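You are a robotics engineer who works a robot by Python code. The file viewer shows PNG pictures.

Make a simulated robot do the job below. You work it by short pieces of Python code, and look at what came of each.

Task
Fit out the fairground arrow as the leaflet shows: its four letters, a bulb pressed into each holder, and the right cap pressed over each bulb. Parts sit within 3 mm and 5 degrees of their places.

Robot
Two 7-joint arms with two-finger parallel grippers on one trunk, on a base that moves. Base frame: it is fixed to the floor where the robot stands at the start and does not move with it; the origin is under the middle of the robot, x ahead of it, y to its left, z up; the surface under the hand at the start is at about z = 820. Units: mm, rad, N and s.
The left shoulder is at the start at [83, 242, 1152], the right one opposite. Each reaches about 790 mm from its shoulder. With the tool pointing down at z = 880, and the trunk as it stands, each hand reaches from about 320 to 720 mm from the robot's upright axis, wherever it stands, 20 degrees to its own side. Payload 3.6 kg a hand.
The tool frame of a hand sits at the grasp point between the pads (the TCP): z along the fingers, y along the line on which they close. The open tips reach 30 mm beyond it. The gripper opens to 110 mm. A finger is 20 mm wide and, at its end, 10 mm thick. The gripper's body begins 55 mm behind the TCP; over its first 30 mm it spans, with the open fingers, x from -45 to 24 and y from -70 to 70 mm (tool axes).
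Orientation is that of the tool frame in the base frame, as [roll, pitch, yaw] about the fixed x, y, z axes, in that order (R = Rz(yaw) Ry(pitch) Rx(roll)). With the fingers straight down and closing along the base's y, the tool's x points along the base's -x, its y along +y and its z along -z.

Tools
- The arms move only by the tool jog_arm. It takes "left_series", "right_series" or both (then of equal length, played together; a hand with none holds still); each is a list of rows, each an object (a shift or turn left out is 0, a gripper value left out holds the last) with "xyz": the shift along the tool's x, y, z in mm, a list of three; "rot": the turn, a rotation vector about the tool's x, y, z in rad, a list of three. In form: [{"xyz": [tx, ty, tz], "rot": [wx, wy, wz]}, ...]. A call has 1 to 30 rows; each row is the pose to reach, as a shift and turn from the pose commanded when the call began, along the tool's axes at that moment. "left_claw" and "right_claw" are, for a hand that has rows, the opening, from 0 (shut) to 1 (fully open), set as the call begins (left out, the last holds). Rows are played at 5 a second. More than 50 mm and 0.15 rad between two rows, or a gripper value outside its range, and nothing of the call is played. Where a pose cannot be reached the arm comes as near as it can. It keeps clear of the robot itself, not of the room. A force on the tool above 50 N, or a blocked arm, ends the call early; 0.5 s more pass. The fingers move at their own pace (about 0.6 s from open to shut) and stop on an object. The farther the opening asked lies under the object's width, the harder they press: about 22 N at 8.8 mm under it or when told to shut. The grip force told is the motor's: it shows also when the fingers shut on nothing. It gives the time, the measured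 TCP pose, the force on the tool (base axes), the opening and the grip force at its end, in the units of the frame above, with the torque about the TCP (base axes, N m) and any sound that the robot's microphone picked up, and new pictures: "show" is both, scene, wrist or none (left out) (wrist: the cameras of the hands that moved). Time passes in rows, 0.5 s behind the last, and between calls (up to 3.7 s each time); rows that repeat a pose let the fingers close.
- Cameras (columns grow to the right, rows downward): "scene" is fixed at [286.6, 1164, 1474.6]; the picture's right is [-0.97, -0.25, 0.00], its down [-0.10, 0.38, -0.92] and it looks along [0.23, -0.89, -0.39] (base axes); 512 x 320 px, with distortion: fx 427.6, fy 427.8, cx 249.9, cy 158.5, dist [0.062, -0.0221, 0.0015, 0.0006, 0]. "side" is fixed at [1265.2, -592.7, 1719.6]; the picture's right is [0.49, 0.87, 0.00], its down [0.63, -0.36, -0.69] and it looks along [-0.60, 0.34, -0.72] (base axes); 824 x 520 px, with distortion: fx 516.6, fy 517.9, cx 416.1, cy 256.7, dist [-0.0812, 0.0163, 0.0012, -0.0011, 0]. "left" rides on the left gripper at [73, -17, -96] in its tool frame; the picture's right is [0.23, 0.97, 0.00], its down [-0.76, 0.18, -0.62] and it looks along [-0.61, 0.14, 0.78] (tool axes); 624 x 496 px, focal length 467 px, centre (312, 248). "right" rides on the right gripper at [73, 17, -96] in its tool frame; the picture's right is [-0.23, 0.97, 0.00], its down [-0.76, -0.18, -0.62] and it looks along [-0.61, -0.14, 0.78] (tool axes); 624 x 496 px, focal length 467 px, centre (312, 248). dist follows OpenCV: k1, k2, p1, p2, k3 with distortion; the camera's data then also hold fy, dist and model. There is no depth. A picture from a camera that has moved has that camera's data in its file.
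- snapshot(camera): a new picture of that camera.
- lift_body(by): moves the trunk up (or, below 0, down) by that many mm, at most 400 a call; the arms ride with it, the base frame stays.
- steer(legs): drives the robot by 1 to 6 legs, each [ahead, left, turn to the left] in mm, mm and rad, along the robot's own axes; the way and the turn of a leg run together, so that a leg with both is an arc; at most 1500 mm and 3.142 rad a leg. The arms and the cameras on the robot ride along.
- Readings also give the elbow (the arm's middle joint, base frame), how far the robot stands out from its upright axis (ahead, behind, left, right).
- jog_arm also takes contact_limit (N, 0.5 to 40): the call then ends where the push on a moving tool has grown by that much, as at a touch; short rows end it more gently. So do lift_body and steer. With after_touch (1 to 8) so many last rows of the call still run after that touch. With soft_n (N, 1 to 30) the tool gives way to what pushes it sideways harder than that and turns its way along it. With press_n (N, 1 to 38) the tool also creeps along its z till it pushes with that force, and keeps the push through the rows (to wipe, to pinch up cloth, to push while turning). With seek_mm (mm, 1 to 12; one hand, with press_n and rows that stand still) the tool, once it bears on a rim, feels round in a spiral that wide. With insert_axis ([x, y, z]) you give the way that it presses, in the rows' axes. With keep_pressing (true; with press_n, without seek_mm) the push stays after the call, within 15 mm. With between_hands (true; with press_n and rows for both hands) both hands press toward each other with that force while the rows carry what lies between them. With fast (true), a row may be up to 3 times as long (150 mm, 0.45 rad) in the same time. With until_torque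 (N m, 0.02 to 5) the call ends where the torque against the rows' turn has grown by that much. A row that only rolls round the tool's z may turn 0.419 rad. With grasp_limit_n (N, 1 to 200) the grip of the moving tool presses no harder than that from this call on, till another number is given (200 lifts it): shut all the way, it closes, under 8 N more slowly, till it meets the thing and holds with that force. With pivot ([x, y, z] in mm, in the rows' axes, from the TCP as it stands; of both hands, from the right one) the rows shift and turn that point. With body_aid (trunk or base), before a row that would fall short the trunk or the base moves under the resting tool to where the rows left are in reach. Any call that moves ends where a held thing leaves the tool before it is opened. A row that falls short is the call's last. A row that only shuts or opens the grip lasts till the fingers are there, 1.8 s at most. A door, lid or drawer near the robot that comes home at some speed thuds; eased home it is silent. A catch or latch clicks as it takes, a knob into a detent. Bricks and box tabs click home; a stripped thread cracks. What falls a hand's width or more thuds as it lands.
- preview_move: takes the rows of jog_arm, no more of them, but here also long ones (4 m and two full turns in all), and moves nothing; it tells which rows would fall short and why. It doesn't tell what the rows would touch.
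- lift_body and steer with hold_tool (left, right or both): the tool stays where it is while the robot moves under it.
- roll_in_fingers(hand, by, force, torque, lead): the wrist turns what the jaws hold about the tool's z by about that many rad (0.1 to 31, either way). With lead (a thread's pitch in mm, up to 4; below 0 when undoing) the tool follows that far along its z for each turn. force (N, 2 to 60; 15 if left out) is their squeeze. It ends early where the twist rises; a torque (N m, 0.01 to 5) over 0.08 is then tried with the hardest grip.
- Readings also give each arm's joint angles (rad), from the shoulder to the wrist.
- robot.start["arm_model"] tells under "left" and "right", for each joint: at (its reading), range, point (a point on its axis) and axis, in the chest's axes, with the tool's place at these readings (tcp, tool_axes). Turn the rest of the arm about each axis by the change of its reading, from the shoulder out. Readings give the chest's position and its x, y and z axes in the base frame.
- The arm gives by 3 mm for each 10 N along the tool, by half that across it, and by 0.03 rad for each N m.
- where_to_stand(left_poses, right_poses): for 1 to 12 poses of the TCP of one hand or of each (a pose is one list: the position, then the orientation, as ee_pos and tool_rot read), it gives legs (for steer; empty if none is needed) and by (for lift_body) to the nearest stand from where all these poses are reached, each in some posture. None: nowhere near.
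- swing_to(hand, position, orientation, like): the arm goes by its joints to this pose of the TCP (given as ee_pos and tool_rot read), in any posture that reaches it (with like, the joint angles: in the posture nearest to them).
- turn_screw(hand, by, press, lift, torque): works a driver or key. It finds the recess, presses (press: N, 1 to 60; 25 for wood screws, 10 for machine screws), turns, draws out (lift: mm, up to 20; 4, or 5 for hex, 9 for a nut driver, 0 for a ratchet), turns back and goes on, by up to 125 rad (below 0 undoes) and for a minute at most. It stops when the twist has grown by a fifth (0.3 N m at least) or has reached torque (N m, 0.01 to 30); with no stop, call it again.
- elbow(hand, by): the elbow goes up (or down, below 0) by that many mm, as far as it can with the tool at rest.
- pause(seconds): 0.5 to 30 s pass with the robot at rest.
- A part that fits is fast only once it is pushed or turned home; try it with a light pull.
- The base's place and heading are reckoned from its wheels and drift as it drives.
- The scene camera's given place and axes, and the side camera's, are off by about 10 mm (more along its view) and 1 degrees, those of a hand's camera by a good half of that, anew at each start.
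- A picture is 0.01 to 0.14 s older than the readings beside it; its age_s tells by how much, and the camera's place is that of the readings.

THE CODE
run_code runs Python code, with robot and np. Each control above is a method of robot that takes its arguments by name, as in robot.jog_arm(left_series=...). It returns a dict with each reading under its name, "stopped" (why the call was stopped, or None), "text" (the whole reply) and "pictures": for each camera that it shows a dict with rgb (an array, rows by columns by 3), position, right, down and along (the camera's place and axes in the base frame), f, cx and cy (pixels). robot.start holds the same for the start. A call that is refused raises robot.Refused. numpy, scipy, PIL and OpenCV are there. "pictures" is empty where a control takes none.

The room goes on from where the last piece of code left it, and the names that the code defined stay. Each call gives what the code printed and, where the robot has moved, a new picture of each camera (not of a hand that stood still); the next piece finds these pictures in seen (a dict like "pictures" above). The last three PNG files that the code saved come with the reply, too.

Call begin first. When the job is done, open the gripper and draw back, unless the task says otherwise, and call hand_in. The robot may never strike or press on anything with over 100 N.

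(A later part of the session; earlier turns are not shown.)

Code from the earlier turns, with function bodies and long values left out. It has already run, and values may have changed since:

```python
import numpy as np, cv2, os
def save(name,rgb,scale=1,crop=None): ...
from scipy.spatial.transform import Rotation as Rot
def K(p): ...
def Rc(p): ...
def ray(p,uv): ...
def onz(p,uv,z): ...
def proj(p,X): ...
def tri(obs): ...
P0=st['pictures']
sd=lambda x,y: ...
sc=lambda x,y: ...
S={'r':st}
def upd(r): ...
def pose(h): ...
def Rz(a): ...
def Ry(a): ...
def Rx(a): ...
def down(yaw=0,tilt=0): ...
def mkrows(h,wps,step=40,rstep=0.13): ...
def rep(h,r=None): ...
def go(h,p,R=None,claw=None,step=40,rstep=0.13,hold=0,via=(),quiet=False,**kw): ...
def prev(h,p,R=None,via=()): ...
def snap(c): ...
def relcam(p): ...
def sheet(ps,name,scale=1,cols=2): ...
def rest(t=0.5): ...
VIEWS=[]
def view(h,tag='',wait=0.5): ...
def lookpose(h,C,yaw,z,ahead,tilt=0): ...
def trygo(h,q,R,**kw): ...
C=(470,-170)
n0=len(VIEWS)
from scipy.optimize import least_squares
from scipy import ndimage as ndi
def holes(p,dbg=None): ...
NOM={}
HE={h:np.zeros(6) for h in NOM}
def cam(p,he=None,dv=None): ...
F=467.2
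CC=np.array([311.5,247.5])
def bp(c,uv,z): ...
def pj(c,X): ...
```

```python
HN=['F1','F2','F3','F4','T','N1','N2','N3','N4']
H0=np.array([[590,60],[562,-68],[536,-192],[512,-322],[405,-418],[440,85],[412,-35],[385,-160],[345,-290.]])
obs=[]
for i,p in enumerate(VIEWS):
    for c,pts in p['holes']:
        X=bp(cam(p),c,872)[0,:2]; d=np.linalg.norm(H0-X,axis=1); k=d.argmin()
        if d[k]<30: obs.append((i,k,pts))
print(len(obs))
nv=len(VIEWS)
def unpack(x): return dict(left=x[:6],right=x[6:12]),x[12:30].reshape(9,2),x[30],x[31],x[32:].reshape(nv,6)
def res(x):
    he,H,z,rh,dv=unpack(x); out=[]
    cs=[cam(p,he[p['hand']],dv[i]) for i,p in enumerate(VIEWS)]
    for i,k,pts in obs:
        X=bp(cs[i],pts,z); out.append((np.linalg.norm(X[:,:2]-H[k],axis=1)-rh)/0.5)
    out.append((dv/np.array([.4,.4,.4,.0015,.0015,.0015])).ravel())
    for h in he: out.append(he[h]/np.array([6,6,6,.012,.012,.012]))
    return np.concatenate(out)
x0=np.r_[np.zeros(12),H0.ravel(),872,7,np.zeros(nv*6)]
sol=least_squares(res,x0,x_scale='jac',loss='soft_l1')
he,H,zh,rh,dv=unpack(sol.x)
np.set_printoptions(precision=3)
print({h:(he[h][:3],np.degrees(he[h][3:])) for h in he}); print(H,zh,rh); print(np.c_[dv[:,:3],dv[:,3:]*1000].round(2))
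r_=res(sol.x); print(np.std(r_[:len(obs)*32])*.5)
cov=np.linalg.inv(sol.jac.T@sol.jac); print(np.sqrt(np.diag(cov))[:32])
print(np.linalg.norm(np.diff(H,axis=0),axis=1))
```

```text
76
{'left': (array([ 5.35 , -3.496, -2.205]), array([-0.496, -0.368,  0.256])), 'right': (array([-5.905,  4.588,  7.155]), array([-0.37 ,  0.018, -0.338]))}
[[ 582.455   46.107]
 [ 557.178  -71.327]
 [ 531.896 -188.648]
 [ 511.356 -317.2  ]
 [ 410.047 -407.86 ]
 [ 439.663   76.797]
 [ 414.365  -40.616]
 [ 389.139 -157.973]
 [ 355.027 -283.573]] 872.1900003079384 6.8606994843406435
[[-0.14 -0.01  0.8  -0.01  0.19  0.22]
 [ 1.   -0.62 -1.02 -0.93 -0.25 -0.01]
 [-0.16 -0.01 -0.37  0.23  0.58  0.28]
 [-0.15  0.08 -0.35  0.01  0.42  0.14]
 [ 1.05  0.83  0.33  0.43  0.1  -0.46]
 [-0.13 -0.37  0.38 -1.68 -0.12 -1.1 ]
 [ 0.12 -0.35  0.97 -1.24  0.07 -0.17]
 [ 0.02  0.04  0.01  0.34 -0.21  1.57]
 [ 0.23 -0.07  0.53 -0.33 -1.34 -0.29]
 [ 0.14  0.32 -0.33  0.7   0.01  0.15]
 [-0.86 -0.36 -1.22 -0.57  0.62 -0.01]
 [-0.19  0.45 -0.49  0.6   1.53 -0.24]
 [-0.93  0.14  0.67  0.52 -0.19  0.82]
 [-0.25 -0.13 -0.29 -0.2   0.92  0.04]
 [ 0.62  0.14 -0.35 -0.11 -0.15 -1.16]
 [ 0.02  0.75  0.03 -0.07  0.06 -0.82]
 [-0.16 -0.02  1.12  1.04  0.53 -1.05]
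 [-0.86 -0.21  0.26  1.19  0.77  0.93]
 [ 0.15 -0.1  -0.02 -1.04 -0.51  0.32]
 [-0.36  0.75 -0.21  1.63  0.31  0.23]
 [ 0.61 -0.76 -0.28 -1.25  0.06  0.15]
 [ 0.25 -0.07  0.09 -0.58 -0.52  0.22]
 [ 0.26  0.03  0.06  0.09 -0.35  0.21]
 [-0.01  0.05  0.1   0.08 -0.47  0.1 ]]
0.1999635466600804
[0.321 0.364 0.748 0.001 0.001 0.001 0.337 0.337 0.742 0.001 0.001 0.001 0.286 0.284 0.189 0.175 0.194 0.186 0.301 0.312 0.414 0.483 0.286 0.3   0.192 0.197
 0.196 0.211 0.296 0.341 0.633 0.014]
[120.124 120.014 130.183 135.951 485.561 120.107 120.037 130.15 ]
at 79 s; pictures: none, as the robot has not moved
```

```python
HE.update(he); 
for i,p in enumerate(VIEWS): p['dv']=dv[i]
# do the camera-position deviations explain the pose residuals?
dev=np.array([p['position']-(p['tcp']+p['R']@NOM[p['hand']][0]) for p in VIEWS])
print([np.corrcoef(dev[:,k],dv[:,k])[0,1].round(2) for k in range(3)],dev.std(0),dv.std(0))
def C_(p): return cam(p,None,p.get('dv'))
HOLD=dict(zip(HN,H))
ax_u=(H[2]-H[0])+(H[7]-H[5]); ax_u/=np.linalg.norm(ax_u)   # toward the tip
ax_v=np.array([-ax_u[1],ax_u[0]]); print(ax_u,ax_v,np.degrees(np.arctan2(ax_v[1],ax_v[0])))
O=(H[0]+H[5])/2
print(np.c_[(H-O)@ax_u,(H-O)@ax_v])
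# gripper masks
def gmask(h):
    m=np.ones((496,624),np.uint8)
    if h=='left': polys=[[(0,496),(0,225),(45,165),(75,160),(105,118),(150,120),(150,200),(80,325),(525,385),(466,243),(495,195),(525,200),(560,255),(580,262),(624,330),(624,496)]]
    else: polys=[[(0,496),(0,255),(35,235),(75,183),(108,180),(138,237),(58,395),(580,320),(486,168),(486,97),(530,93),(570,138),(605,138),(624,155),(624,496)]]
    cv2.fillPoly(m,[np.array(q) for q in polys],0); return m
GM={h:gmask(h) for h in('left','right')}
def edgefind(p,c,X,T,chan,sign,rng=4,minv=4,mask=True):
    """X 3D points, T 3D outward directions; find edge of chan along the image normal; sign: gradient sign outward"""
    uv=pj(c,X); out=[]
    tang=np.cross(T,[0,0,1.]); t2=pj(c,X+tang*0.5)-uv; n=np.c_[-t2[:,1],t2[:,0]]; n/=np.linalg.norm(n,axis=1)[:,None]
    n*=np.sign(((pj(c,X+T*.5)-uv)*n).sum(1))[:,None]
    s=np.arange(-rng,rng+.01,.2)
    for j,(a,b) in enumerate(zip(uv,n)):
        if not(rng+1<a[0]<622-rng and rng+1<a[1]<494-rng): continue
        if mask and not GM[p['hand']][int(a[1]),int(a[0])]: continue
        v=ndi.map_coordinates(chan,[a[1]+s*b[1],a[0]+s*b[0]],order=3,prefilter=False)
        g=np.gradient(v)*5; g=g*sign if sign else abs(g); k=g.argmax()
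        if g[k]<minv or k in(0,len(s)-1): continue
        lo=k; hi=k
        while lo>0 and g[lo-1]>.6*g[k]: lo-=1
        while hi<len(s)-1 and g[hi+1]>.6*g[k]: hi+=1
        w=g[lo:hi+1]-.6*g[k]; out.append((j,a+b*(w*s[lo:hi+1]).sum()/w.sum(),b))
    return out
def rect(cx,cy,ang,w,hh,z,n=7,fr=.8):
    v=np.array([np.cos(ang),np.sin(ang),0]);u=np.array([v[1],-v[0],0]); c=np.array([cx,cy,z]); X=[];T=[]
    for d,e,a,b in[(v,u,hh,w),(-v,u,hh,w),(u,v,w,hh),(-u,v,w,hh)]:
        for t in np.linspace(-fr,fr,n): X.append(c+d*a/2+e*t*b/2);T.append(d)
    return np.array(X),np.array(T)
def circ(cx,cy,r,z,n=32):
    t=np.linspace(0,2*np.pi,n,endpoint=False);T=np.c_[np.cos(t),np.sin(t),0*t]; return np.array([cx,cy,z])+r*T,T
def fitmodel(model,x,views,chanf,sign,rngs=(6,4,3),prior=None,minv=4,mask=True):
    x=np.array(x,float); xi=x.copy()
    for rng in rngs:
        X,T=model(x); ob=[]
        for p in views:
            c=C_(p); e=edgefind(p,c,X,T,chanf(p),sign,rng,minv,mask)
            if e: ob.append((c,np.array([a[0] for a in e]),np.array([a[1] for a in e]),np.array([a[2] for a in e])))
        def f(x):
            X,T=model(x); r=[((pj(c,X[j])-uv)*n).sum(1) for c,j,uv,n in ob]
            if prior is not None: r.append((x-xi)/np.array(prior))
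            return np.concatenate(r)
        s=least_squares(f,x,loss='cauchy',f_scale=.6,x_scale='jac'); x=s.x
    r=f(x); return x,(len(r),round(float(np.median(abs(r))),2))
blue=lambda p:p['rgb'][:,:,2].astype(np.float32)
red=lambda p:p['rgb'][:,:,0].astype(np.float32)
c=C_(VIEWS[16]); q=bp(c,[(307,126),(406,125.5),(394.5,223.3),(308.5,224.3)],860); print(q,np.c_[(q[:,:2]-O)@ax_u,(q[:,:2]-O)@ax_v])
def flange(x):
    a=[circ(*h,x[0],x[1]) for h in H]; return np.vstack([b[0] for b in a]),np.vstack([b[1] for b in a])
print('flange',fitmodel(flange,[24,863],VIEWS,red,-1,(8,4,3)))
print('boss',fitmodel(flange,[16,872],VIEWS,red,-1,(4,3,2),minv=3))
```

```text
[np.float64(0.6), np.float64(0.45), np.float64(0.81)] [0.838 0.663 0.688] [0.491 0.388 0.554 0.001 0.001 0.001]
[-0.21  -0.978] [ 0.978 -0.21 ] -12.149634803071088
[[ -0.026  73.027]
 [120.098  73.032]
 [240.112  73.008]
 [370.109  79.984]
 [480.06    0.025]
 [  0.026 -73.027]
 [120.133 -73.046]
 [240.17  -73.008]
 [370.137 -79.921]]
[[ 494.81  -179.727  860.   ]
 [ 482.734 -234.448  860.   ]
 [ 415.898 -220.409  860.   ]
 [ 427.568 -165.043  860.   ]] [[239.197  34.874]
 [295.234  34.586]
 [295.576 -33.708]
 [238.994 -33.952]]
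flange (array([ 23.062, 861.441]), (2522, 0.18))
boss (array([ 16.506, 872.262]), (2333, 0.2))
at 79 s; pictures: none, as the robot has not moved
```

```python
NOM['left']=(np.array([72.8,-17,-95.8]),NOM['left'][1]); NOM['right']=(np.array([72.8,17,-95.8]),NOM['right'][1])
def fuse(p):
    if 'tcp0' not in p: p['tcp0'],p['R0']=p['tcp'].copy(),p['R'].copy()
    h=p['hand']; R2=Rc(p)@NOM[h][1].T; t2=p['position']-R2@NOM[h][0]
    p['R']=p['R0']@Rot.from_rotvec(.5*Rot.from_matrix(p['R0'].T@R2).as_rotvec()).as_matrix(); p['tcp']=(p['tcp0']+t2)/2
for p in VIEWS: fuse(p)
sol=least_squares(res,sol.x,x_scale='jac',loss='soft_l1')
he,H,zh,rh,dv=unpack(sol.x)
print({h:(he[h][:3],np.degrees(he[h][3:])) for h in he}); print(H,zh,rh); print(dv.std(0))
HE.update(he)
for i,p in enumerate(VIEWS): p['dv']=dv[i]
CAL=list(VIEWS)
ax_u=(H[2]-H[0])+(H[7]-H[5]); ax_u/=np.linalg.norm(ax_u); ax_v=np.array([-ax_u[1],ax_u[0]]); O=(H[0]+H[5])/2; ANG=np.arctan2(ax_v[1],ax_v[0]); print(O,np.degrees(ANG))
def pockets(x):
    a=[rect(*(O+ax_u*(x[0]+x[1]*k)+ax_v*x[2]),ANG,x[3],x[4],x[5]) for k in range(4)]; return np.vstack([b[0] for b in a]),np.vstack([b[1] for b in a])
xp,q=fitmodel(pockets,[21,82,0,56,68,860],CAL,blue,1,(8,4,3)); print(xp,q)
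def draw(p,Xs,scale=2,col=(255,255,0),c=None):
    im=cv2.resize(p['rgb'],None,fx=scale,fy=scale,interpolation=cv2.INTER_CUBIC); c=c or C_(p)
    for uv in pj(c,Xs):
        if np.all(abs(uv)<3000): cv2.circle(im,tuple(int(round(a)) for a in (uv+.5)*scale-.5),1,col,-1)
    return im
sheet([draw(CAL[i],np.vstack([pockets(xp)[0],flange([23,861.4])[0],flange([16.5,zh])[0]]),1.5) for i in(2,7,12,14)],'a.png')
```

```text
{'left': (array([ 5.08 , -3.947, -2.322]), array([-0.495, -0.286,  0.165])), 'right': (array([-6.614,  4.057,  6.897]), array([-0.372,  0.075, -0.445]))}
[[ 581.8     46.002]
 [ 556.794  -71.319]
 [ 531.812 -188.533]
 [ 511.561 -316.938]
 [ 410.676 -407.685]
 [ 439.142   76.403]
 [ 414.111  -40.912]
 [ 389.16  -158.165]
 [ 355.34  -283.668]] 872.7107019778351 6.851223378244059
[0.319 0.33  0.323 0.001 0.001 0.   ]
[510.471  61.202] -12.030290582356134
[ 15.034  83.923  -0.039  57.245  69.211 859.481] (1712, 0.16)
at 79 s; pictures: a.png
```

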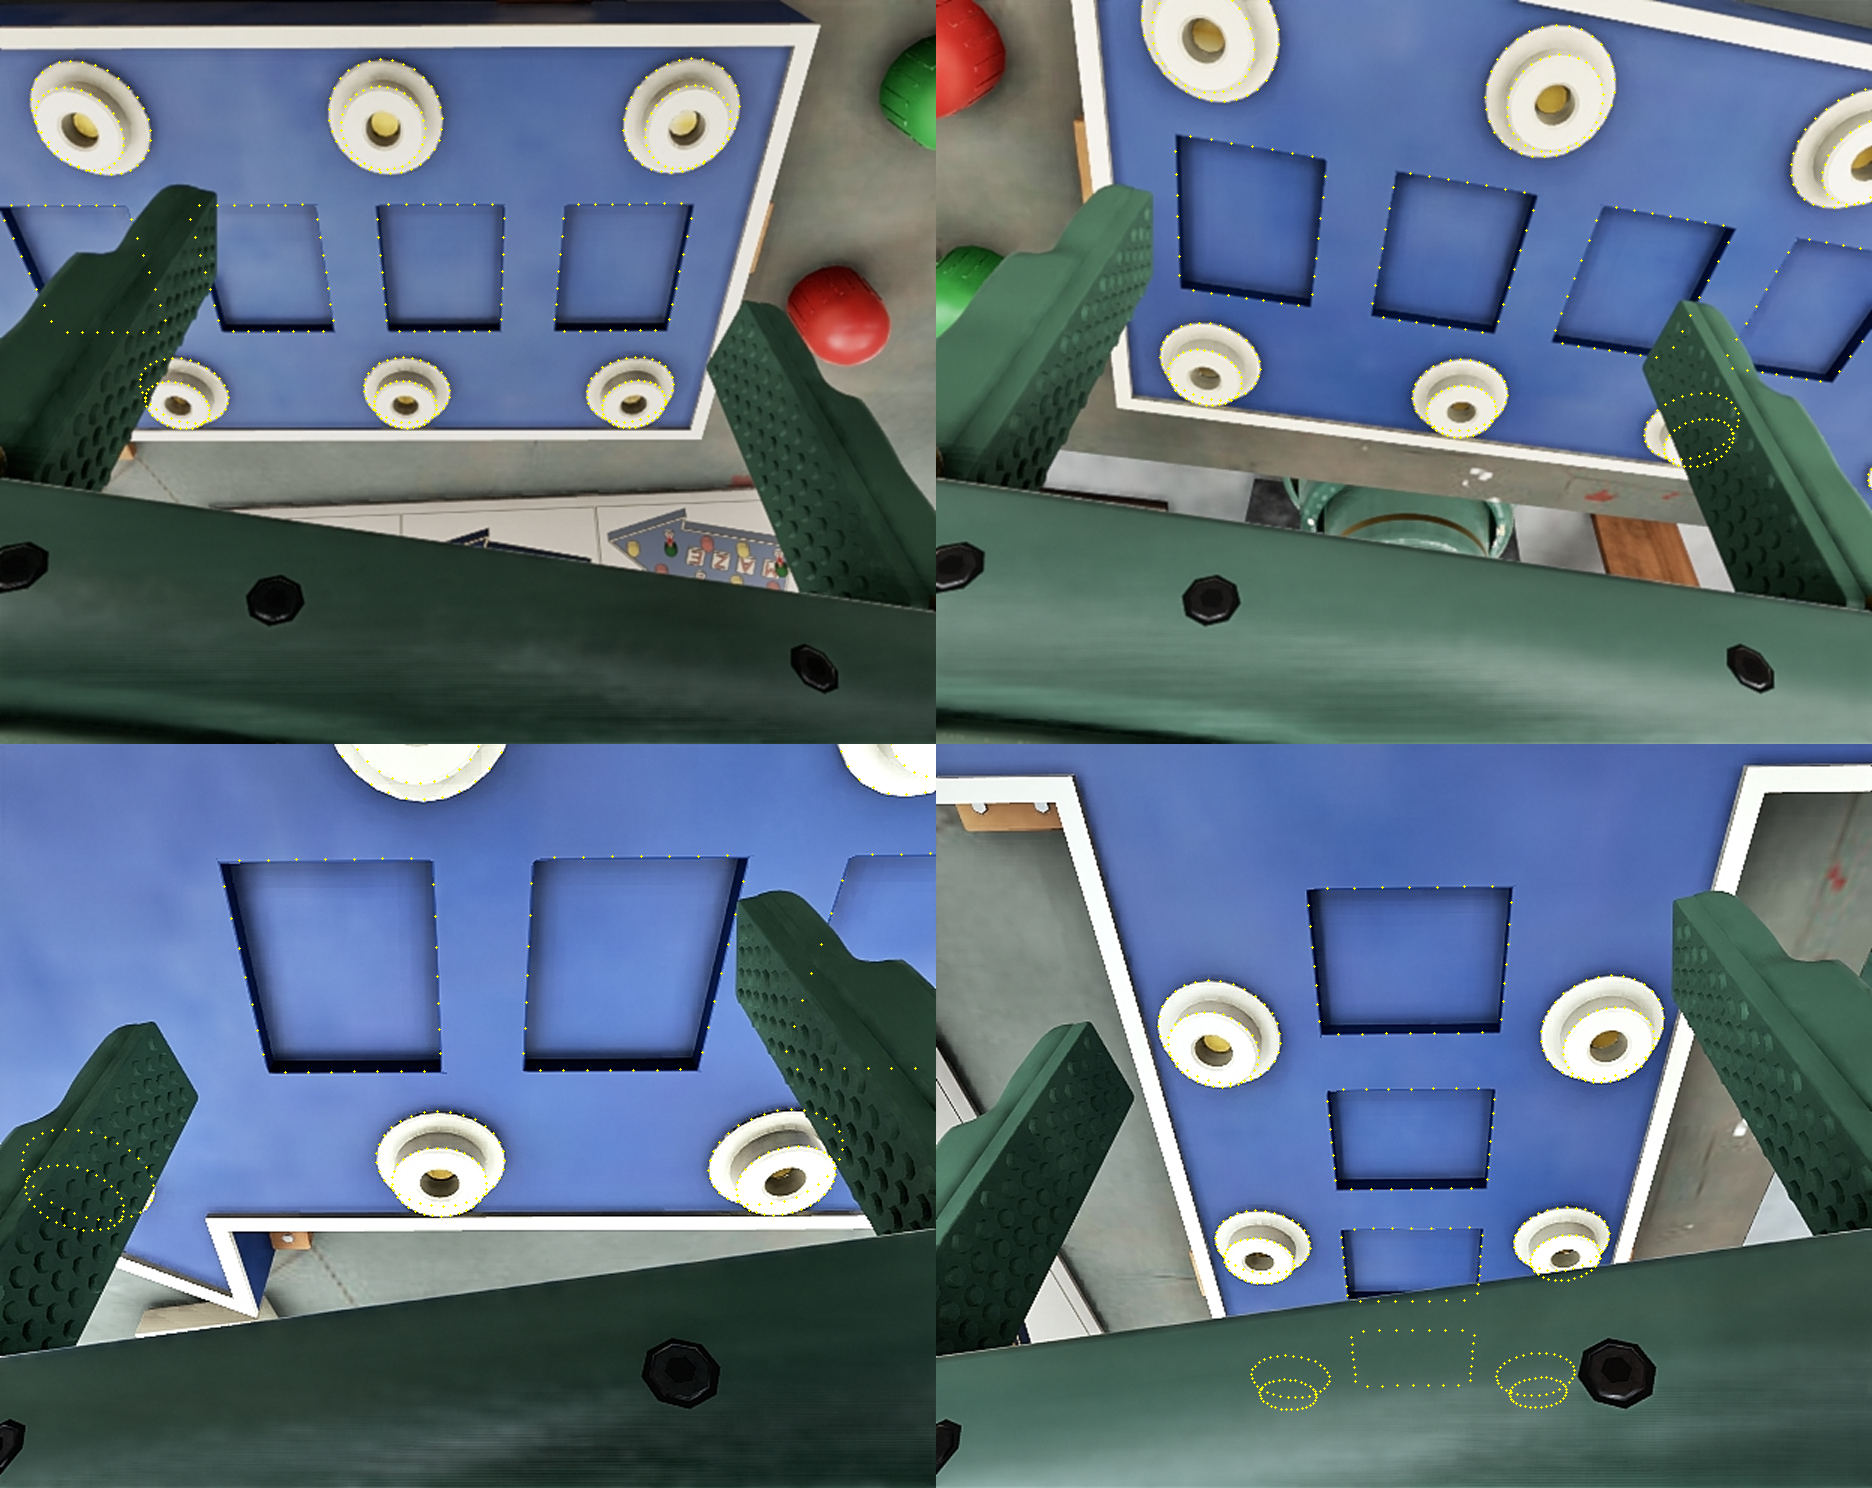

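```python
def view(h,tag='',wait=0.5):
    if wait: rest(wait)
    r=robot.snapshot(camera=h)
    p=dict(r['pictures'][h]); p['hand']=h; p['tcp'],p['R']=pose(h); p['tag']=tag; p['base']=S['r']['robot x, y, heading']; p['w']=S['r'][h+'_grip_width']
    fuse(p); VIEWS.append(p); return p
c=C_(CAL[16]); q=bp(c,[(100,336),(400,335)],820); print('edge',q,(q[:,:2])@ax_v)
RV=[]
for q,R in [([530,-400,1000],down(0,10)),([500,-560,1000],down(0,12)),([430,-660,1020],down(-15,12)),([300,-640,1000],down(0,0)),([330,-680,980],down(60,0))]:
    if trygo('right',q,R,quiet=True): RV.append(view('right','obj'))
sheet(RV,'a.png',1,3)
```

```text
edge [[ 314.967   62.343  820.   ]
 [ 255.033 -213.315  820.   ]] [295.055 293.893]
at 89 s; pictures: scene, right, side, a.png
```

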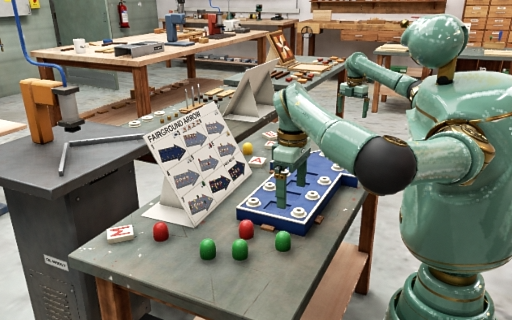

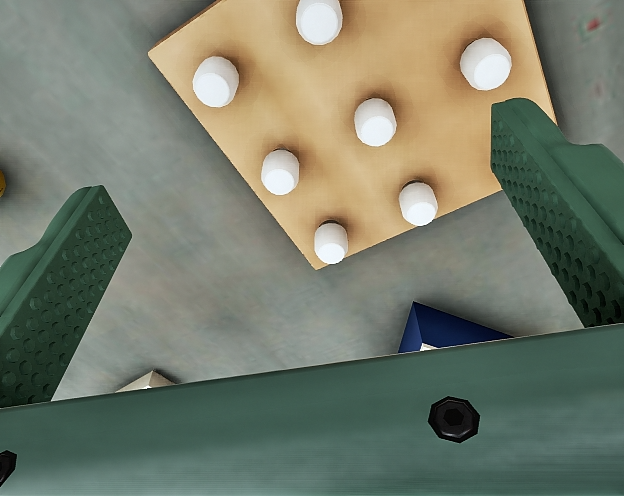

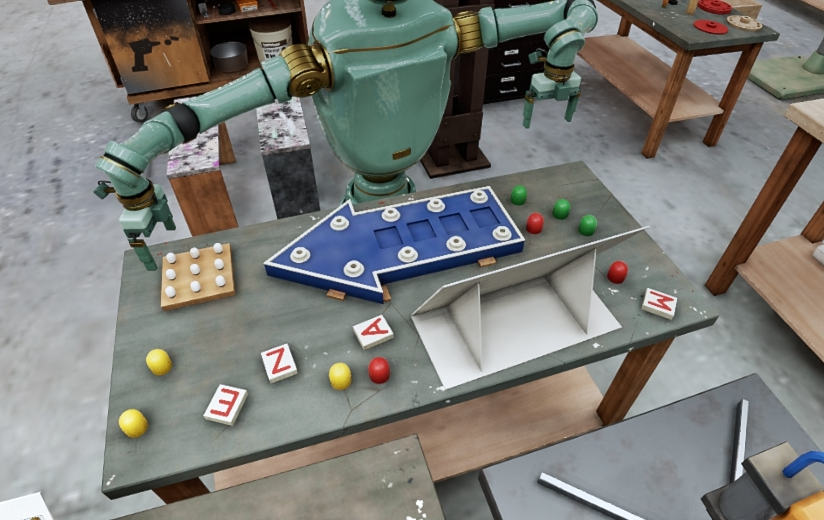

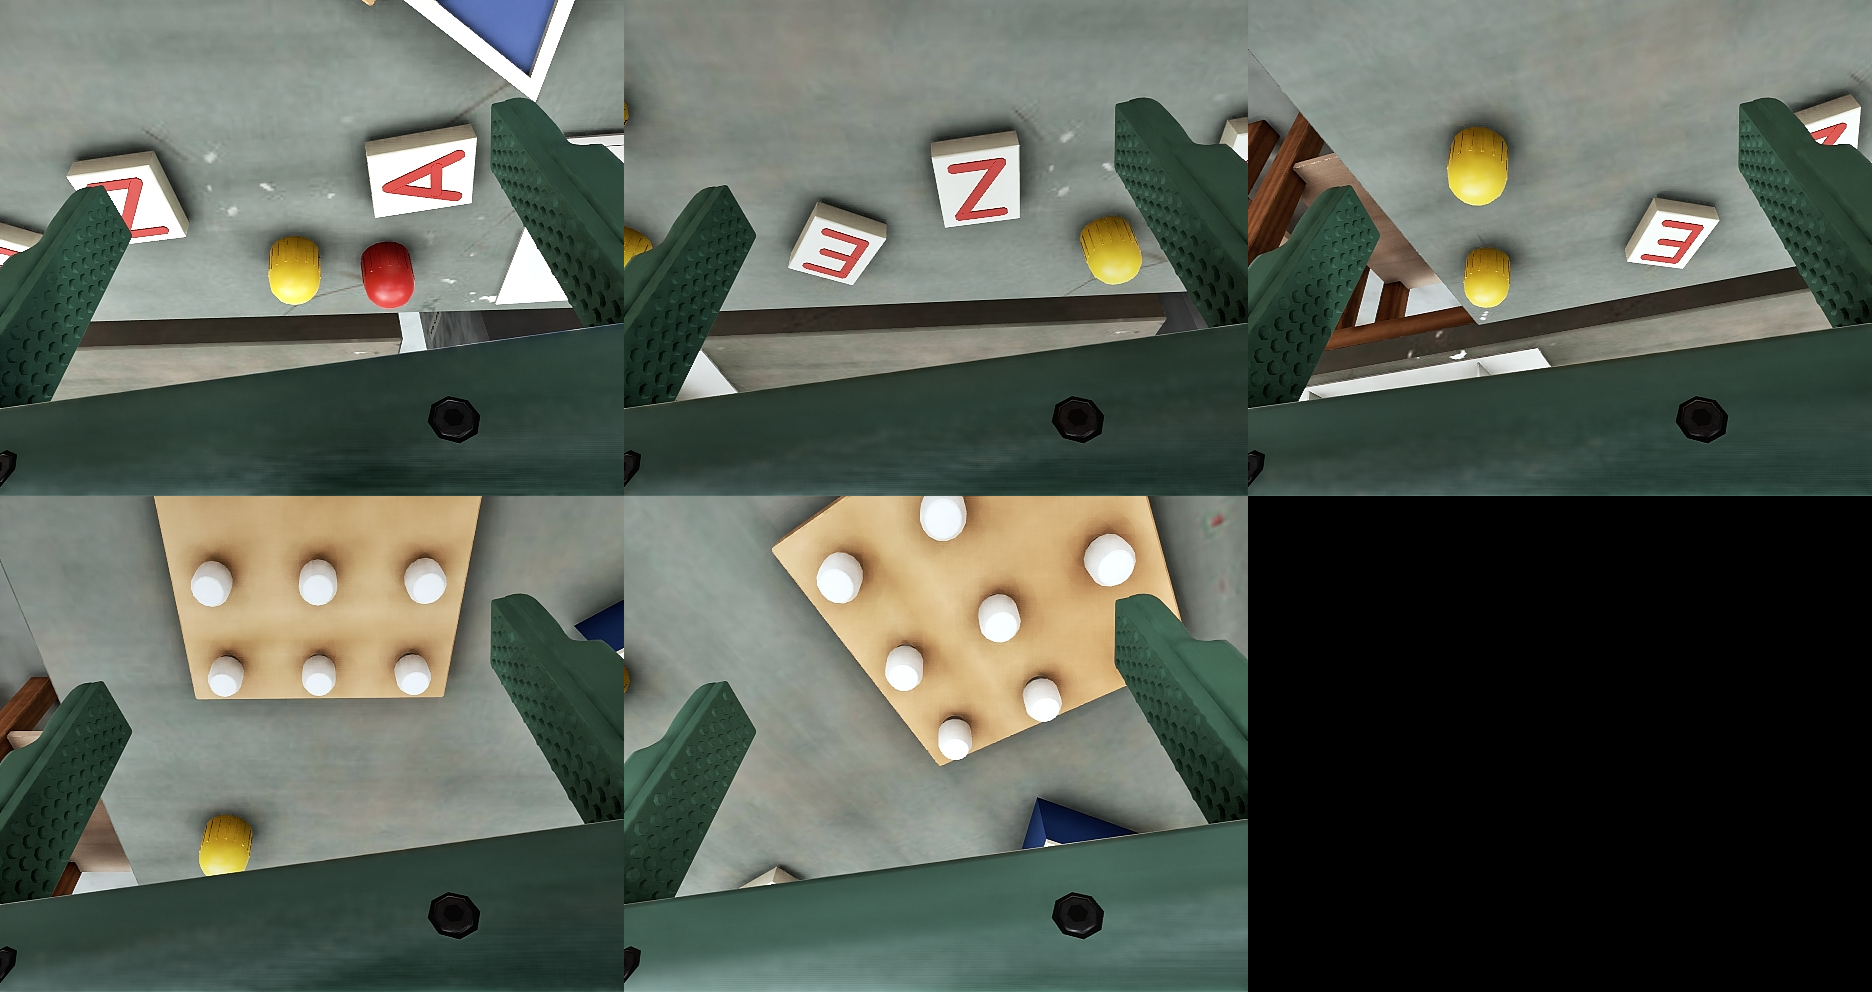

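```python
def tile_init(p,corners,z=836):
    # corners: top-left, top-right, bottom-right, bottom-left of the letter as read
    q=bp(C_(p),corners,z)[:,:2]; up=(q[0]+q[1]-q[2]-q[3]); 
    return [*q.mean(0),np.arctan2(up[1],up[0]),(np.linalg.norm(q[0]-q[1])+np.linalg.norm(q[2]-q[3]))/2,np.linalg.norm(up)/2,z]
white=lambda p:p['rgb'].min(2).astype(np.float32)
T0={'A':tile_init(RV[0],[(375,217),(365,156),(477,139),(471,203)]),
    'Z':tile_init(RV[1],[(395,217),(321,227),(307,156),(396,146)]),
    'E':tile_init(RV[1],[(229,284),(165,268),(193,217),(263,235)])}
TV={'A':[RV[0],CAL[18],CAL[22]],'Z':[RV[1],RV[0],CAL[20]],'E':[RV[1],RV[2]]}
TILE={}
for k in T0:
    x,q=fitmodel(lambda x:rect(*x,n=9),T0[k],TV[k],white,-1,(5,3,2)); TILE[k]=x; print(k,np.array(T0[k]),x,np.degrees(x[2]),q)
sheet([draw(p,np.vstack([rect(*x)[0] for x in TILE.values()]),1.5) for p in RV[:2]],'a.png')
save('b.png',RV[4]['rgb'],5,(240,80,460,280)); save('c.png',RV[0]['rgb'],6,(250,220,430,320))
```

```text
A [ 667.813 -347.461   -1.619   55.66    68.832  836.   ] [ 667.423 -347.398   -1.599   56.524   68.423  836.218] -91.61640873622066 (103, 0.15)
Z [ 643.712 -546.509   -0.08    56.301   67.734  836.   ] [ 642.722 -546.654   -0.072   55.982   68.288  837.071] -4.12767308139988 (91, 0.12)
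E [ 682.755 -666.441   -0.731   54.377   69.852  836.   ] [ 684.874 -668.41    -0.735   56.685   69.23   834.236] -42.10364392532094 (72, 0.23)
at 89 s; pictures: a.png, b.png, c.png
```

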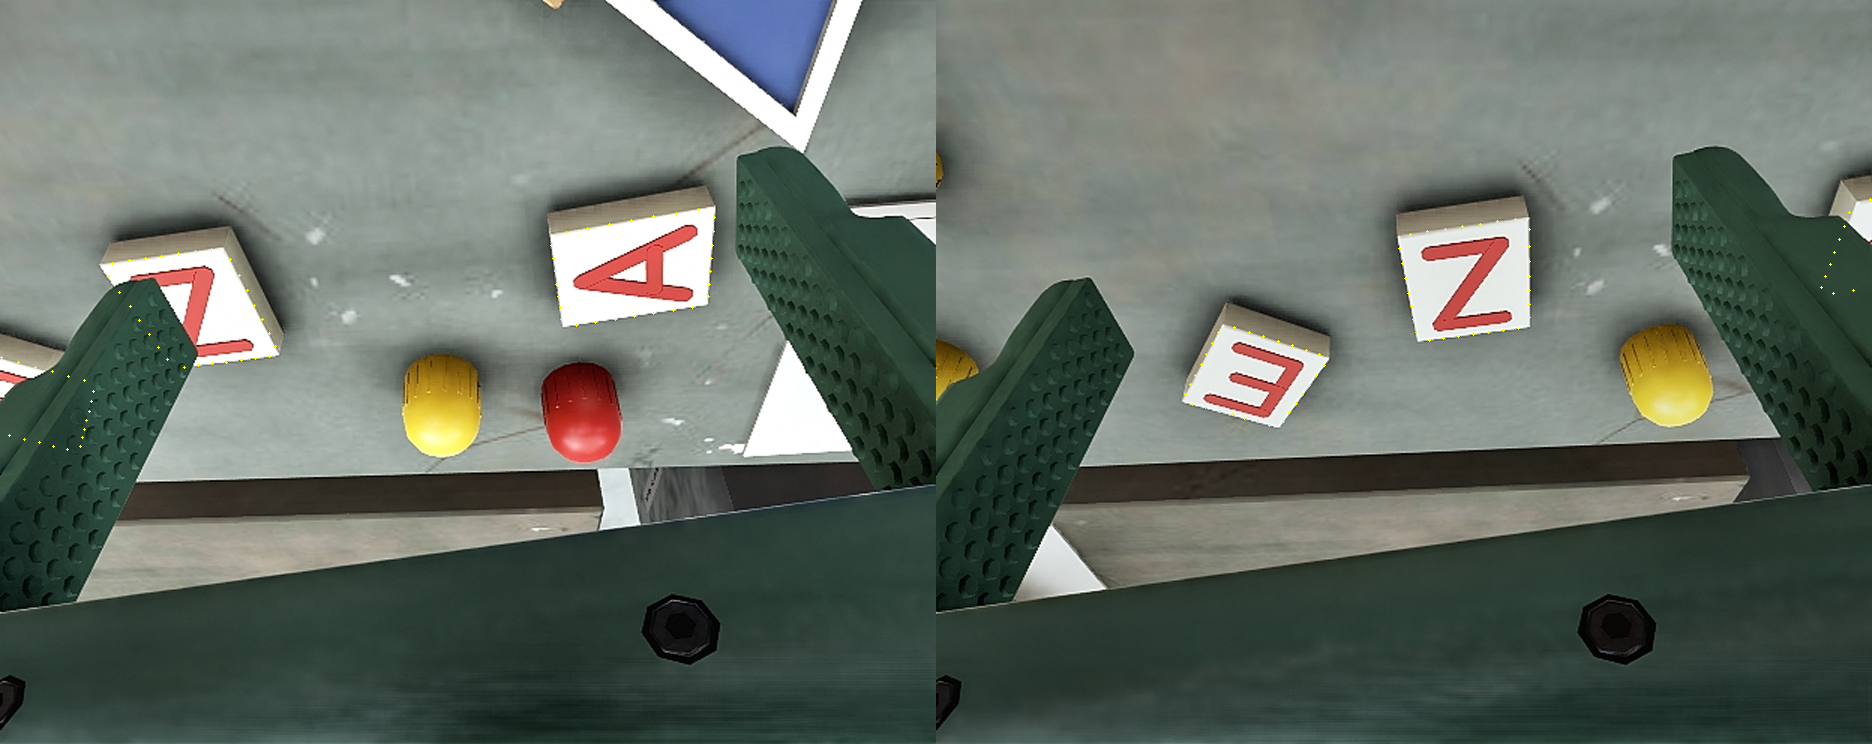

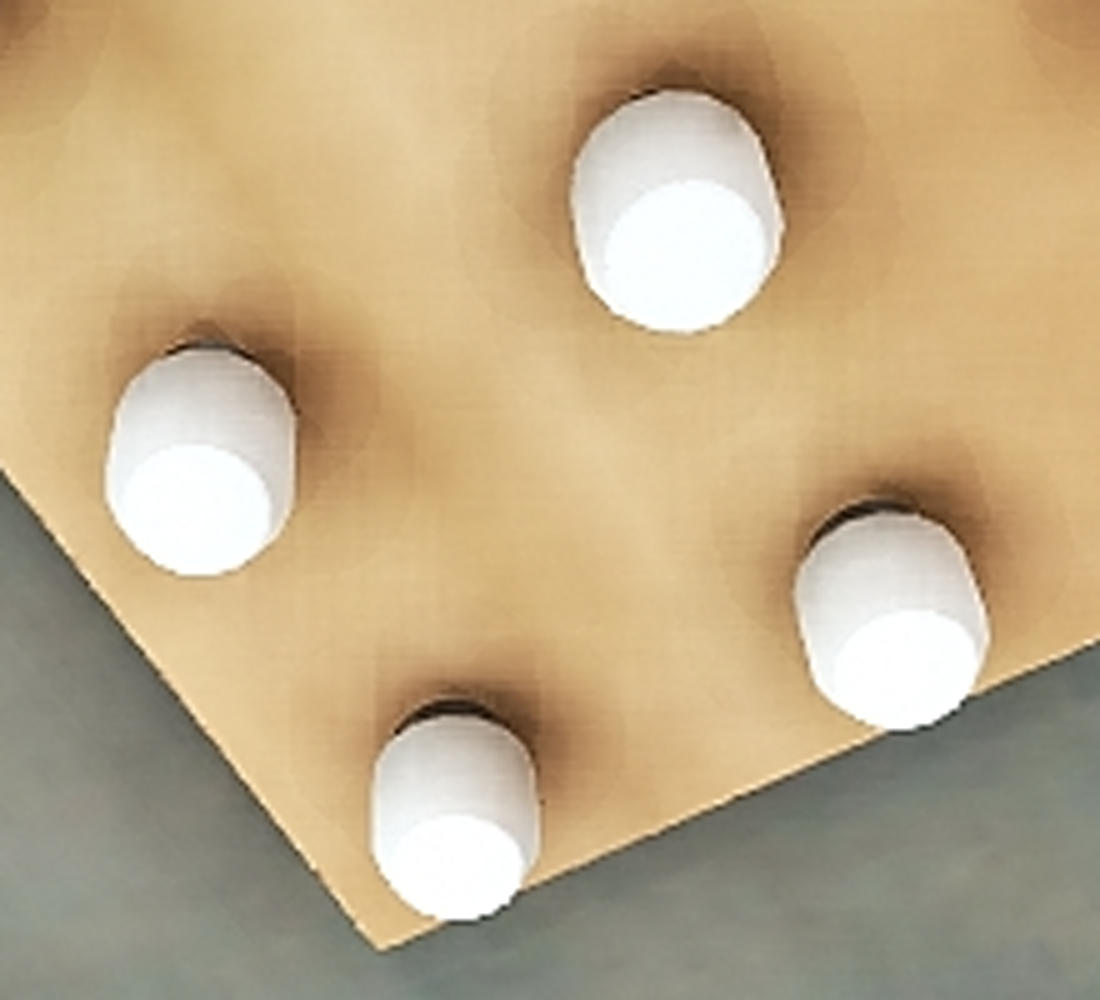

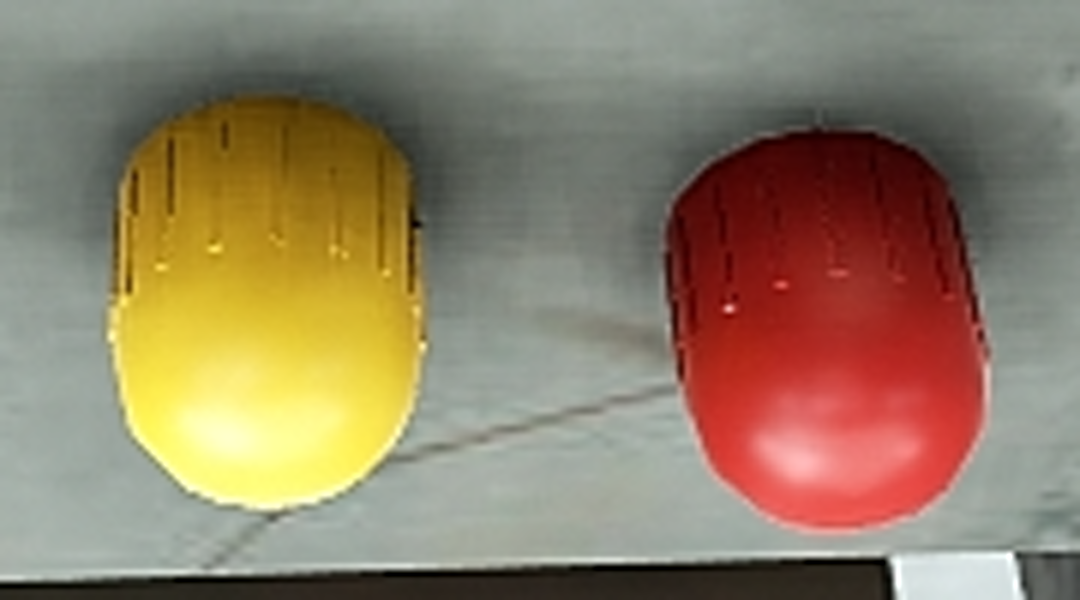

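```python
ps=P0['side']
for n,uv in dict(standbase1=(433,176),standbase2=(492,168),standbase3=(420,158),bench1=(318,210),bench2=(277,218),bench3=(238,226),cab1=(545,95),cab2=(487,103)).items(): print(n,onz(ps,uv,0))
go('right',[330,-480,1050],down(0),quiet=True)
LV=[]
for q,R in [([560,260,1040],down(-10,28)),([480,230,980],down(-15,0)),([400,200,1000],down(-15,0))]:
    if trygo('left',q,R,quiet=True): LV.append(view('left','obj'))
sheet(LV,'a.png',1,3)
```

```text
standbase1 [-662.748  611.123    0.   ]
standbase2 [-563.928  935.715    0.   ]
standbase3 [-843.474  633.391    0.   ]
bench1 [-710.489  -42.046    0.   ]
bench2 [-756.853 -244.611    0.   ]
bench3 [-797.675 -433.758    0.   ]
cab1 [-1063.949  1736.886     0.   ]
cab2 [-1164.464  1327.258     0.   ]
at 97 s; pictures: scene, right, left, side, a.png
```

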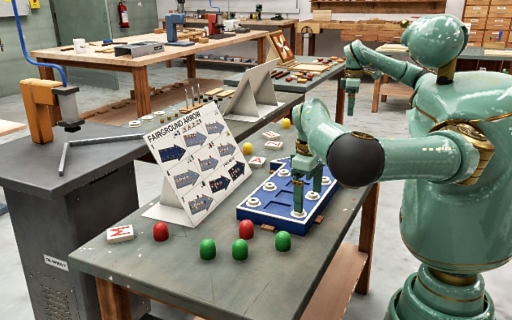

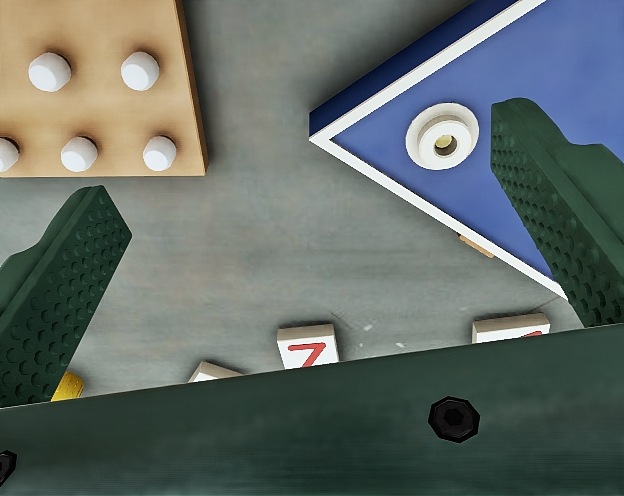

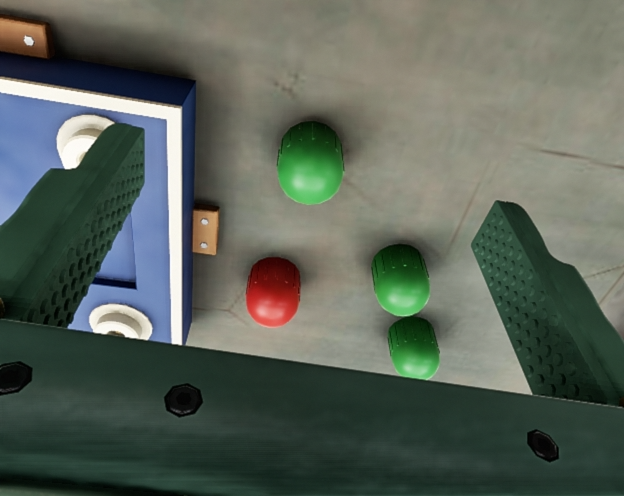

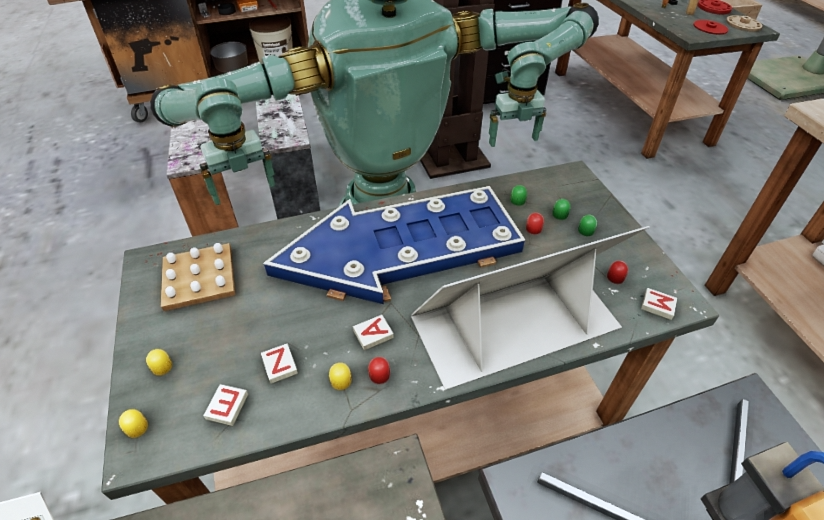

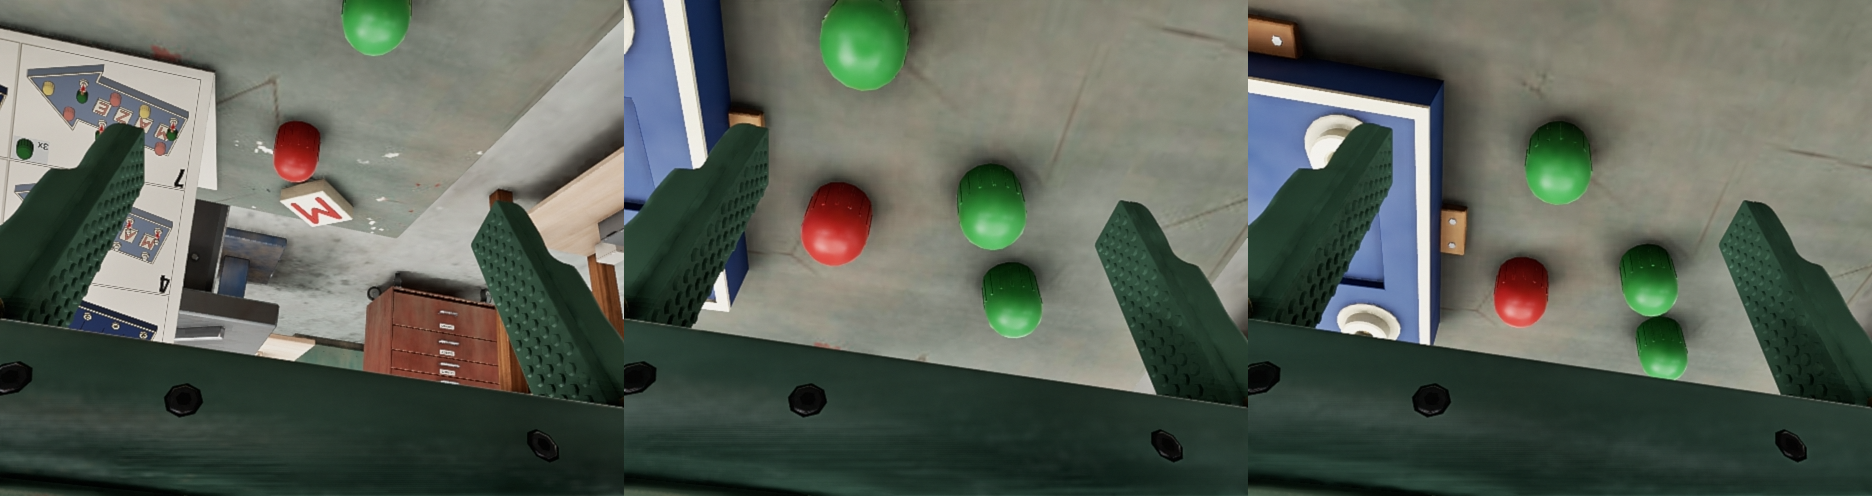

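```python
def chroma(p,col):
    im=p['rgb'].astype(np.float32); R_,G_,B_=im[...,0],im[...,1],im[...,2]; s=im.sum(2)+30
    return {'r':(R_-np.maximum(G_,B_))/s,'g':(G_-np.maximum(R_,B_))/s,'y':(np.minimum(R_,G_)-B_)/s}[col]
def blob(p,col,uv,thr=None):
    ch=chroma(p,col); thr=thr or {'r':.13,'g':.10,'y':.12}[col]
    up=cv2.resize(ch,None,fx=4,fy=4,interpolation=cv2.INTER_LINEAR); m=ndi.binary_fill_holes(cv2.morphologyEx((up>thr).astype(np.uint8),cv2.MORPH_OPEN,np.ones((9,9),np.uint8)))
    lab,n=ndi.label(m); y,x=int(uv[1]*4),int(uv[0]*4)
    if not(0<=y<lab.shape[0] and 0<=x<lab.shape[1]) or lab[y,x]==0: return None
    c=max(cv2.findContours((lab==lab[y,x]).astype(np.uint8),cv2.RETR_EXTERNAL,cv2.CHAIN_APPROX_NONE)[0],key=len)[:,0]
    return (c+.5)/4-.5
DIRS=np.c_[np.cos(np.linspace(0,2*np.pi,36,endpoint=False)),np.sin(np.linspace(0,2*np.pi,36,endpoint=False))]
def revol(cx,cy,prof,n=72):
    t=np.linspace(0,2*np.pi,n,endpoint=False)
    return np.vstack([np.c_[cx+r*np.cos(t),cy+r*np.sin(t),np.full(n,z)] for r,z in prof])
def capprof(R,h1,h2,z0=820): return [(R,z0)]+[(R*np.cos(a),z0+h1+(h2-h1)*np.sin(a)) for a in np.linspace(0,np.pi/2,14)]
def supp(p,pts,mask=True):
    d=pts@DIRS.T; k=d.argmax(0); q=pts[k]; ok=(q[:,0]>3)&(q[:,0]<620)&(q[:,1]>3)&(q[:,1]<492)
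    if mask: ok&=GM[p['hand']][np.clip(q[:,1].astype(int),0,495),np.clip(q[:,0].astype(int),0,623)]>0
    return d.max(0),ok
CAP={'g1':[480,172],'g2':[578,235],'g3':[660,255],'r1':[588,142],'r2':[820,205],'r3':[775,-390],'y1':[748,-462],'y2':[542,-765],'y3':[655,-835]}
ob=[]
for p in LV+RV+[CAL[2],CAL[1],CAL[18]]:
    for k,xy in CAP.items():
        uv=pj(C_(p),[*xy,845])[0]
        if (np.array([*xy,845])-C_(p)[0])@C_(p)[1][:,2]<50 or not(20<uv[0]<604 and 20<uv[1]<476) or not GM[p['hand']][int(uv[1]),int(uv[0])]: continue
        b=blob(p,k[0],uv)
        if b is None: continue
        if abs((b.max(0)+b.min(0))/2-uv).max()>25: continue
        s,ok=supp(p,b)
        if ok.all(): ob.append((p,k,s,ok))
names=list(CAP); print([k for p,k,s,ok in ob])
def f(x):
    return np.concatenate([((pj(C_(p),revol(*x[3+2*names.index(k):5+2*names.index(k)],capprof(*x[:3])))@DIRS.T).max(0)-s)[ok] for p,k,s,ok in ob]+[(x[3:]-np.ravel(list(CAP.values())))/100])
s=least_squares(f,np.r_[20,30,50,np.ravel(list(CAP.values()))],loss='soft_l1'); print(s.x[:3],np.median(abs(s.fun)))
CAPSH=s.x[:3]; CAP={k:s.x[3+2*i:5+2*i] for i,k in enumerate(names)}; print(CAP)
save('a.png',LV[0]['rgb'],6,(250,110,380,240))
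print('leaflet corner',bp(C_(LV[0]),[(215,72),(217,189)],821))
```

```text
['r1', 'r3', 'y1', 'y1', 'y2', 'y3']
[20.363 28.5   47.321] 0.21307285359049644
{'g1': array([480., 172.]), 'g2': array([578., 235.]), 'g3': array([660., 255.]), 'r1': array([571.274, 161.211]), 'r2': array([820., 205.]), 'r3': array([ 760.354, -380.356]), 'y1': array([ 734.542, -452.584]), 'y2': array([ 528.208, -762.049]), 'y3': array([ 640.699, -830.96 ])}
leaflet corner [[731.166 159.87  821.   ]
 [918.638 131.164 821.   ]]
at 97 s; pictures: a.png
```

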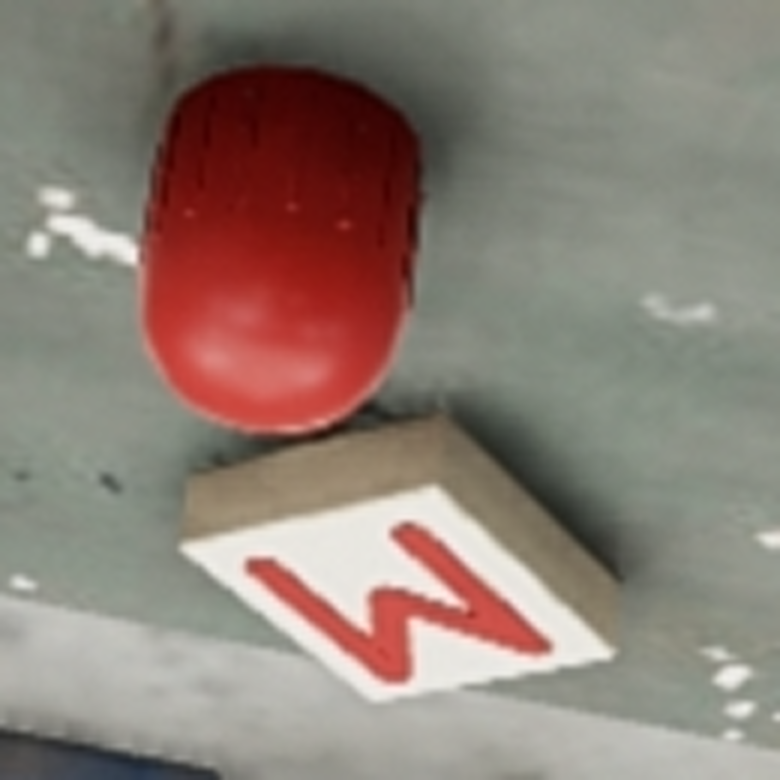

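```python
def fitcap(k,views,xy,z0=820,show=False):
    xy=np.array(xy,float); ob=[]
    for p in views:
        uv=pj(C_(p),[*xy,z0+25])[0]
        if not(10<uv[0]<614 and 10<uv[1]<486) or not GM[p['hand']][int(uv[1]),int(uv[0])]: continue
        b=blob(p,k[0],uv)
        if b is None: continue
        s,ok=supp(p,b)
        if ok.sum()>24: ob.append((p,s,ok))
    if not ob: return None,None
    f=lambda x:np.concatenate([((pj(C_(p),revol(*x,capprof(*CAPSH,z0)))@DIRS.T).max(0)-s)[ok] for p,s,ok in ob])
    s=least_squares(f,xy,loss='cauchy'); return s.x,(len(ob),round(float(np.median(abs(s.fun))),2))
for k,xy,vs in [('g1',[463,190],LV[2:]),('g2',[560,255],LV[1:]),('g3',[643,275],LV[1:2]),('r1',CAP['r1'],LV[1:]),('r2',[805,225],LV[:1])]:
    x,q=fitcap(k,vs,xy); print(k,x,q)
    if x is not None: CAP[k]=x
z6=lambda x,y:(250+x/6-.4,110+y/6-.4)
x=tile_init(LV[0],[z6(615,657),z6(372,700),z6(181,547),z6(435,485)]); print(x)
def fittile(x0,views,z=836.3,rngs=(5,3,2),**kw):
    x,q=fitmodel(lambda x:rect(*x,56.2,68.2,z,n=11),x0[:3],views,white,-1,rngs,**kw); return x,q
x,q=fittile(x,LV[:1]); TILE['M']=x; print(x,np.degrees(x[2]),q)
def P6(q,R): return [*map(float,q),*map(float,Rot.from_matrix(R).as_euler('xyz'))]
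PK={k:O+ax_u*(15+84*i) for i,k in enumerate('MAZE')}; AD=np.degrees(ANG)
yM=np.degrees(x[2])
print(robot.where_to_stand(left_poses=[P6([*x[:2],857],down(yM)),P6([*x[:2],930],down(yM)),P6([*PK['M'],890],down(AD))])['text'])
print(robot.where_to_stand(left_poses=[P6([*x[:2],857],down(yM)),P6([*x[:2],930],down(yM))])['text'])
print(robot.where_to_stand(left_poses=[P6([*x[:2],857],down(yM+180)),P6([*x[:2],930],down(yM+180))])['text'])
```

```text
g1 [461.384 194.211] (1, 0.64)
g2 [564.281 258.061] (2, 0.57)
g3 [646.166 275.996] (1, 0.34)
r1 [573.673 160.3  ] (2, 0.79)
r2 [802.59  226.599] (1, 0.24)
[np.float64(916.6483149485013), np.float64(249.1370548642252), np.float64(0.581108774612474), np.float64(55.907419012973655), np.float64(68.52926771626443), 836]
[915.858 249.102   0.588] 33.69693259418481 (44, 0.19)
legs: [[150.0, 375.0, 0.0], [0.0, 0.0, -1.571]]
by: 0.0
legs: [[675.0, 675.0, 0.0], [0.0, 0.0, -1.047]]
by: 0.0
legs: [[675.0, 675.0, 0.0], [0.0, 0.0, -1.047]]
by: 0.0
at 97 s; pictures: scene, side
```

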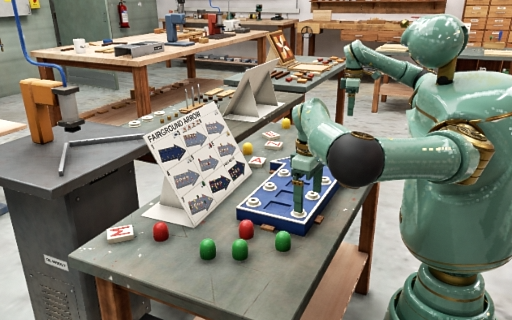

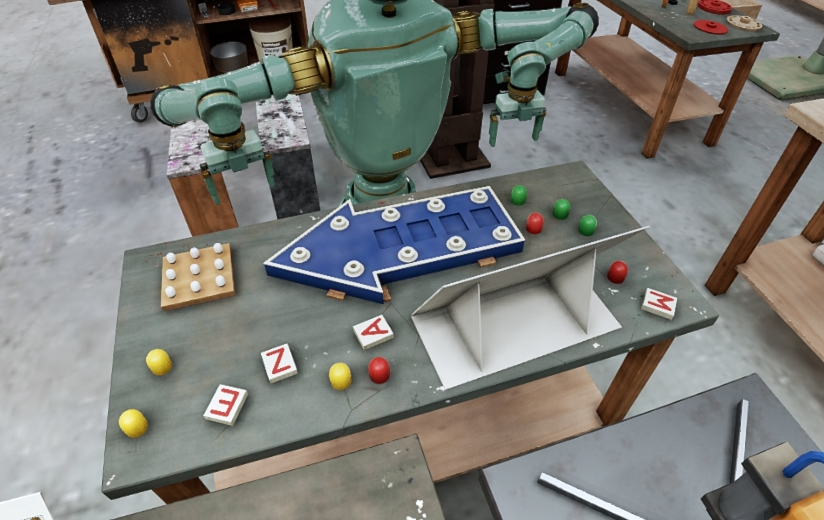

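```python
go('left',[380,400,1060],down(-50),quiet=True)
if trygo('left',[230,520,1060],down(-105)): pb=view('left','base'); save('a.png',pb['rgb'],2)
```

```text
left t 101.1 pos [ 231.8  520.4 1062.9] yaw -105.1 z [ 0.001  0.005 -1.   ] F [0.0, 0.5, 0.4] T [0.0, -0.02, 0.02] w 110.0 gf 0.1 stop None
   > left joints allow a turn about the tool's z of: [2.269, -4.712]
at 102 s; pictures: scene, left, side, a.png
```

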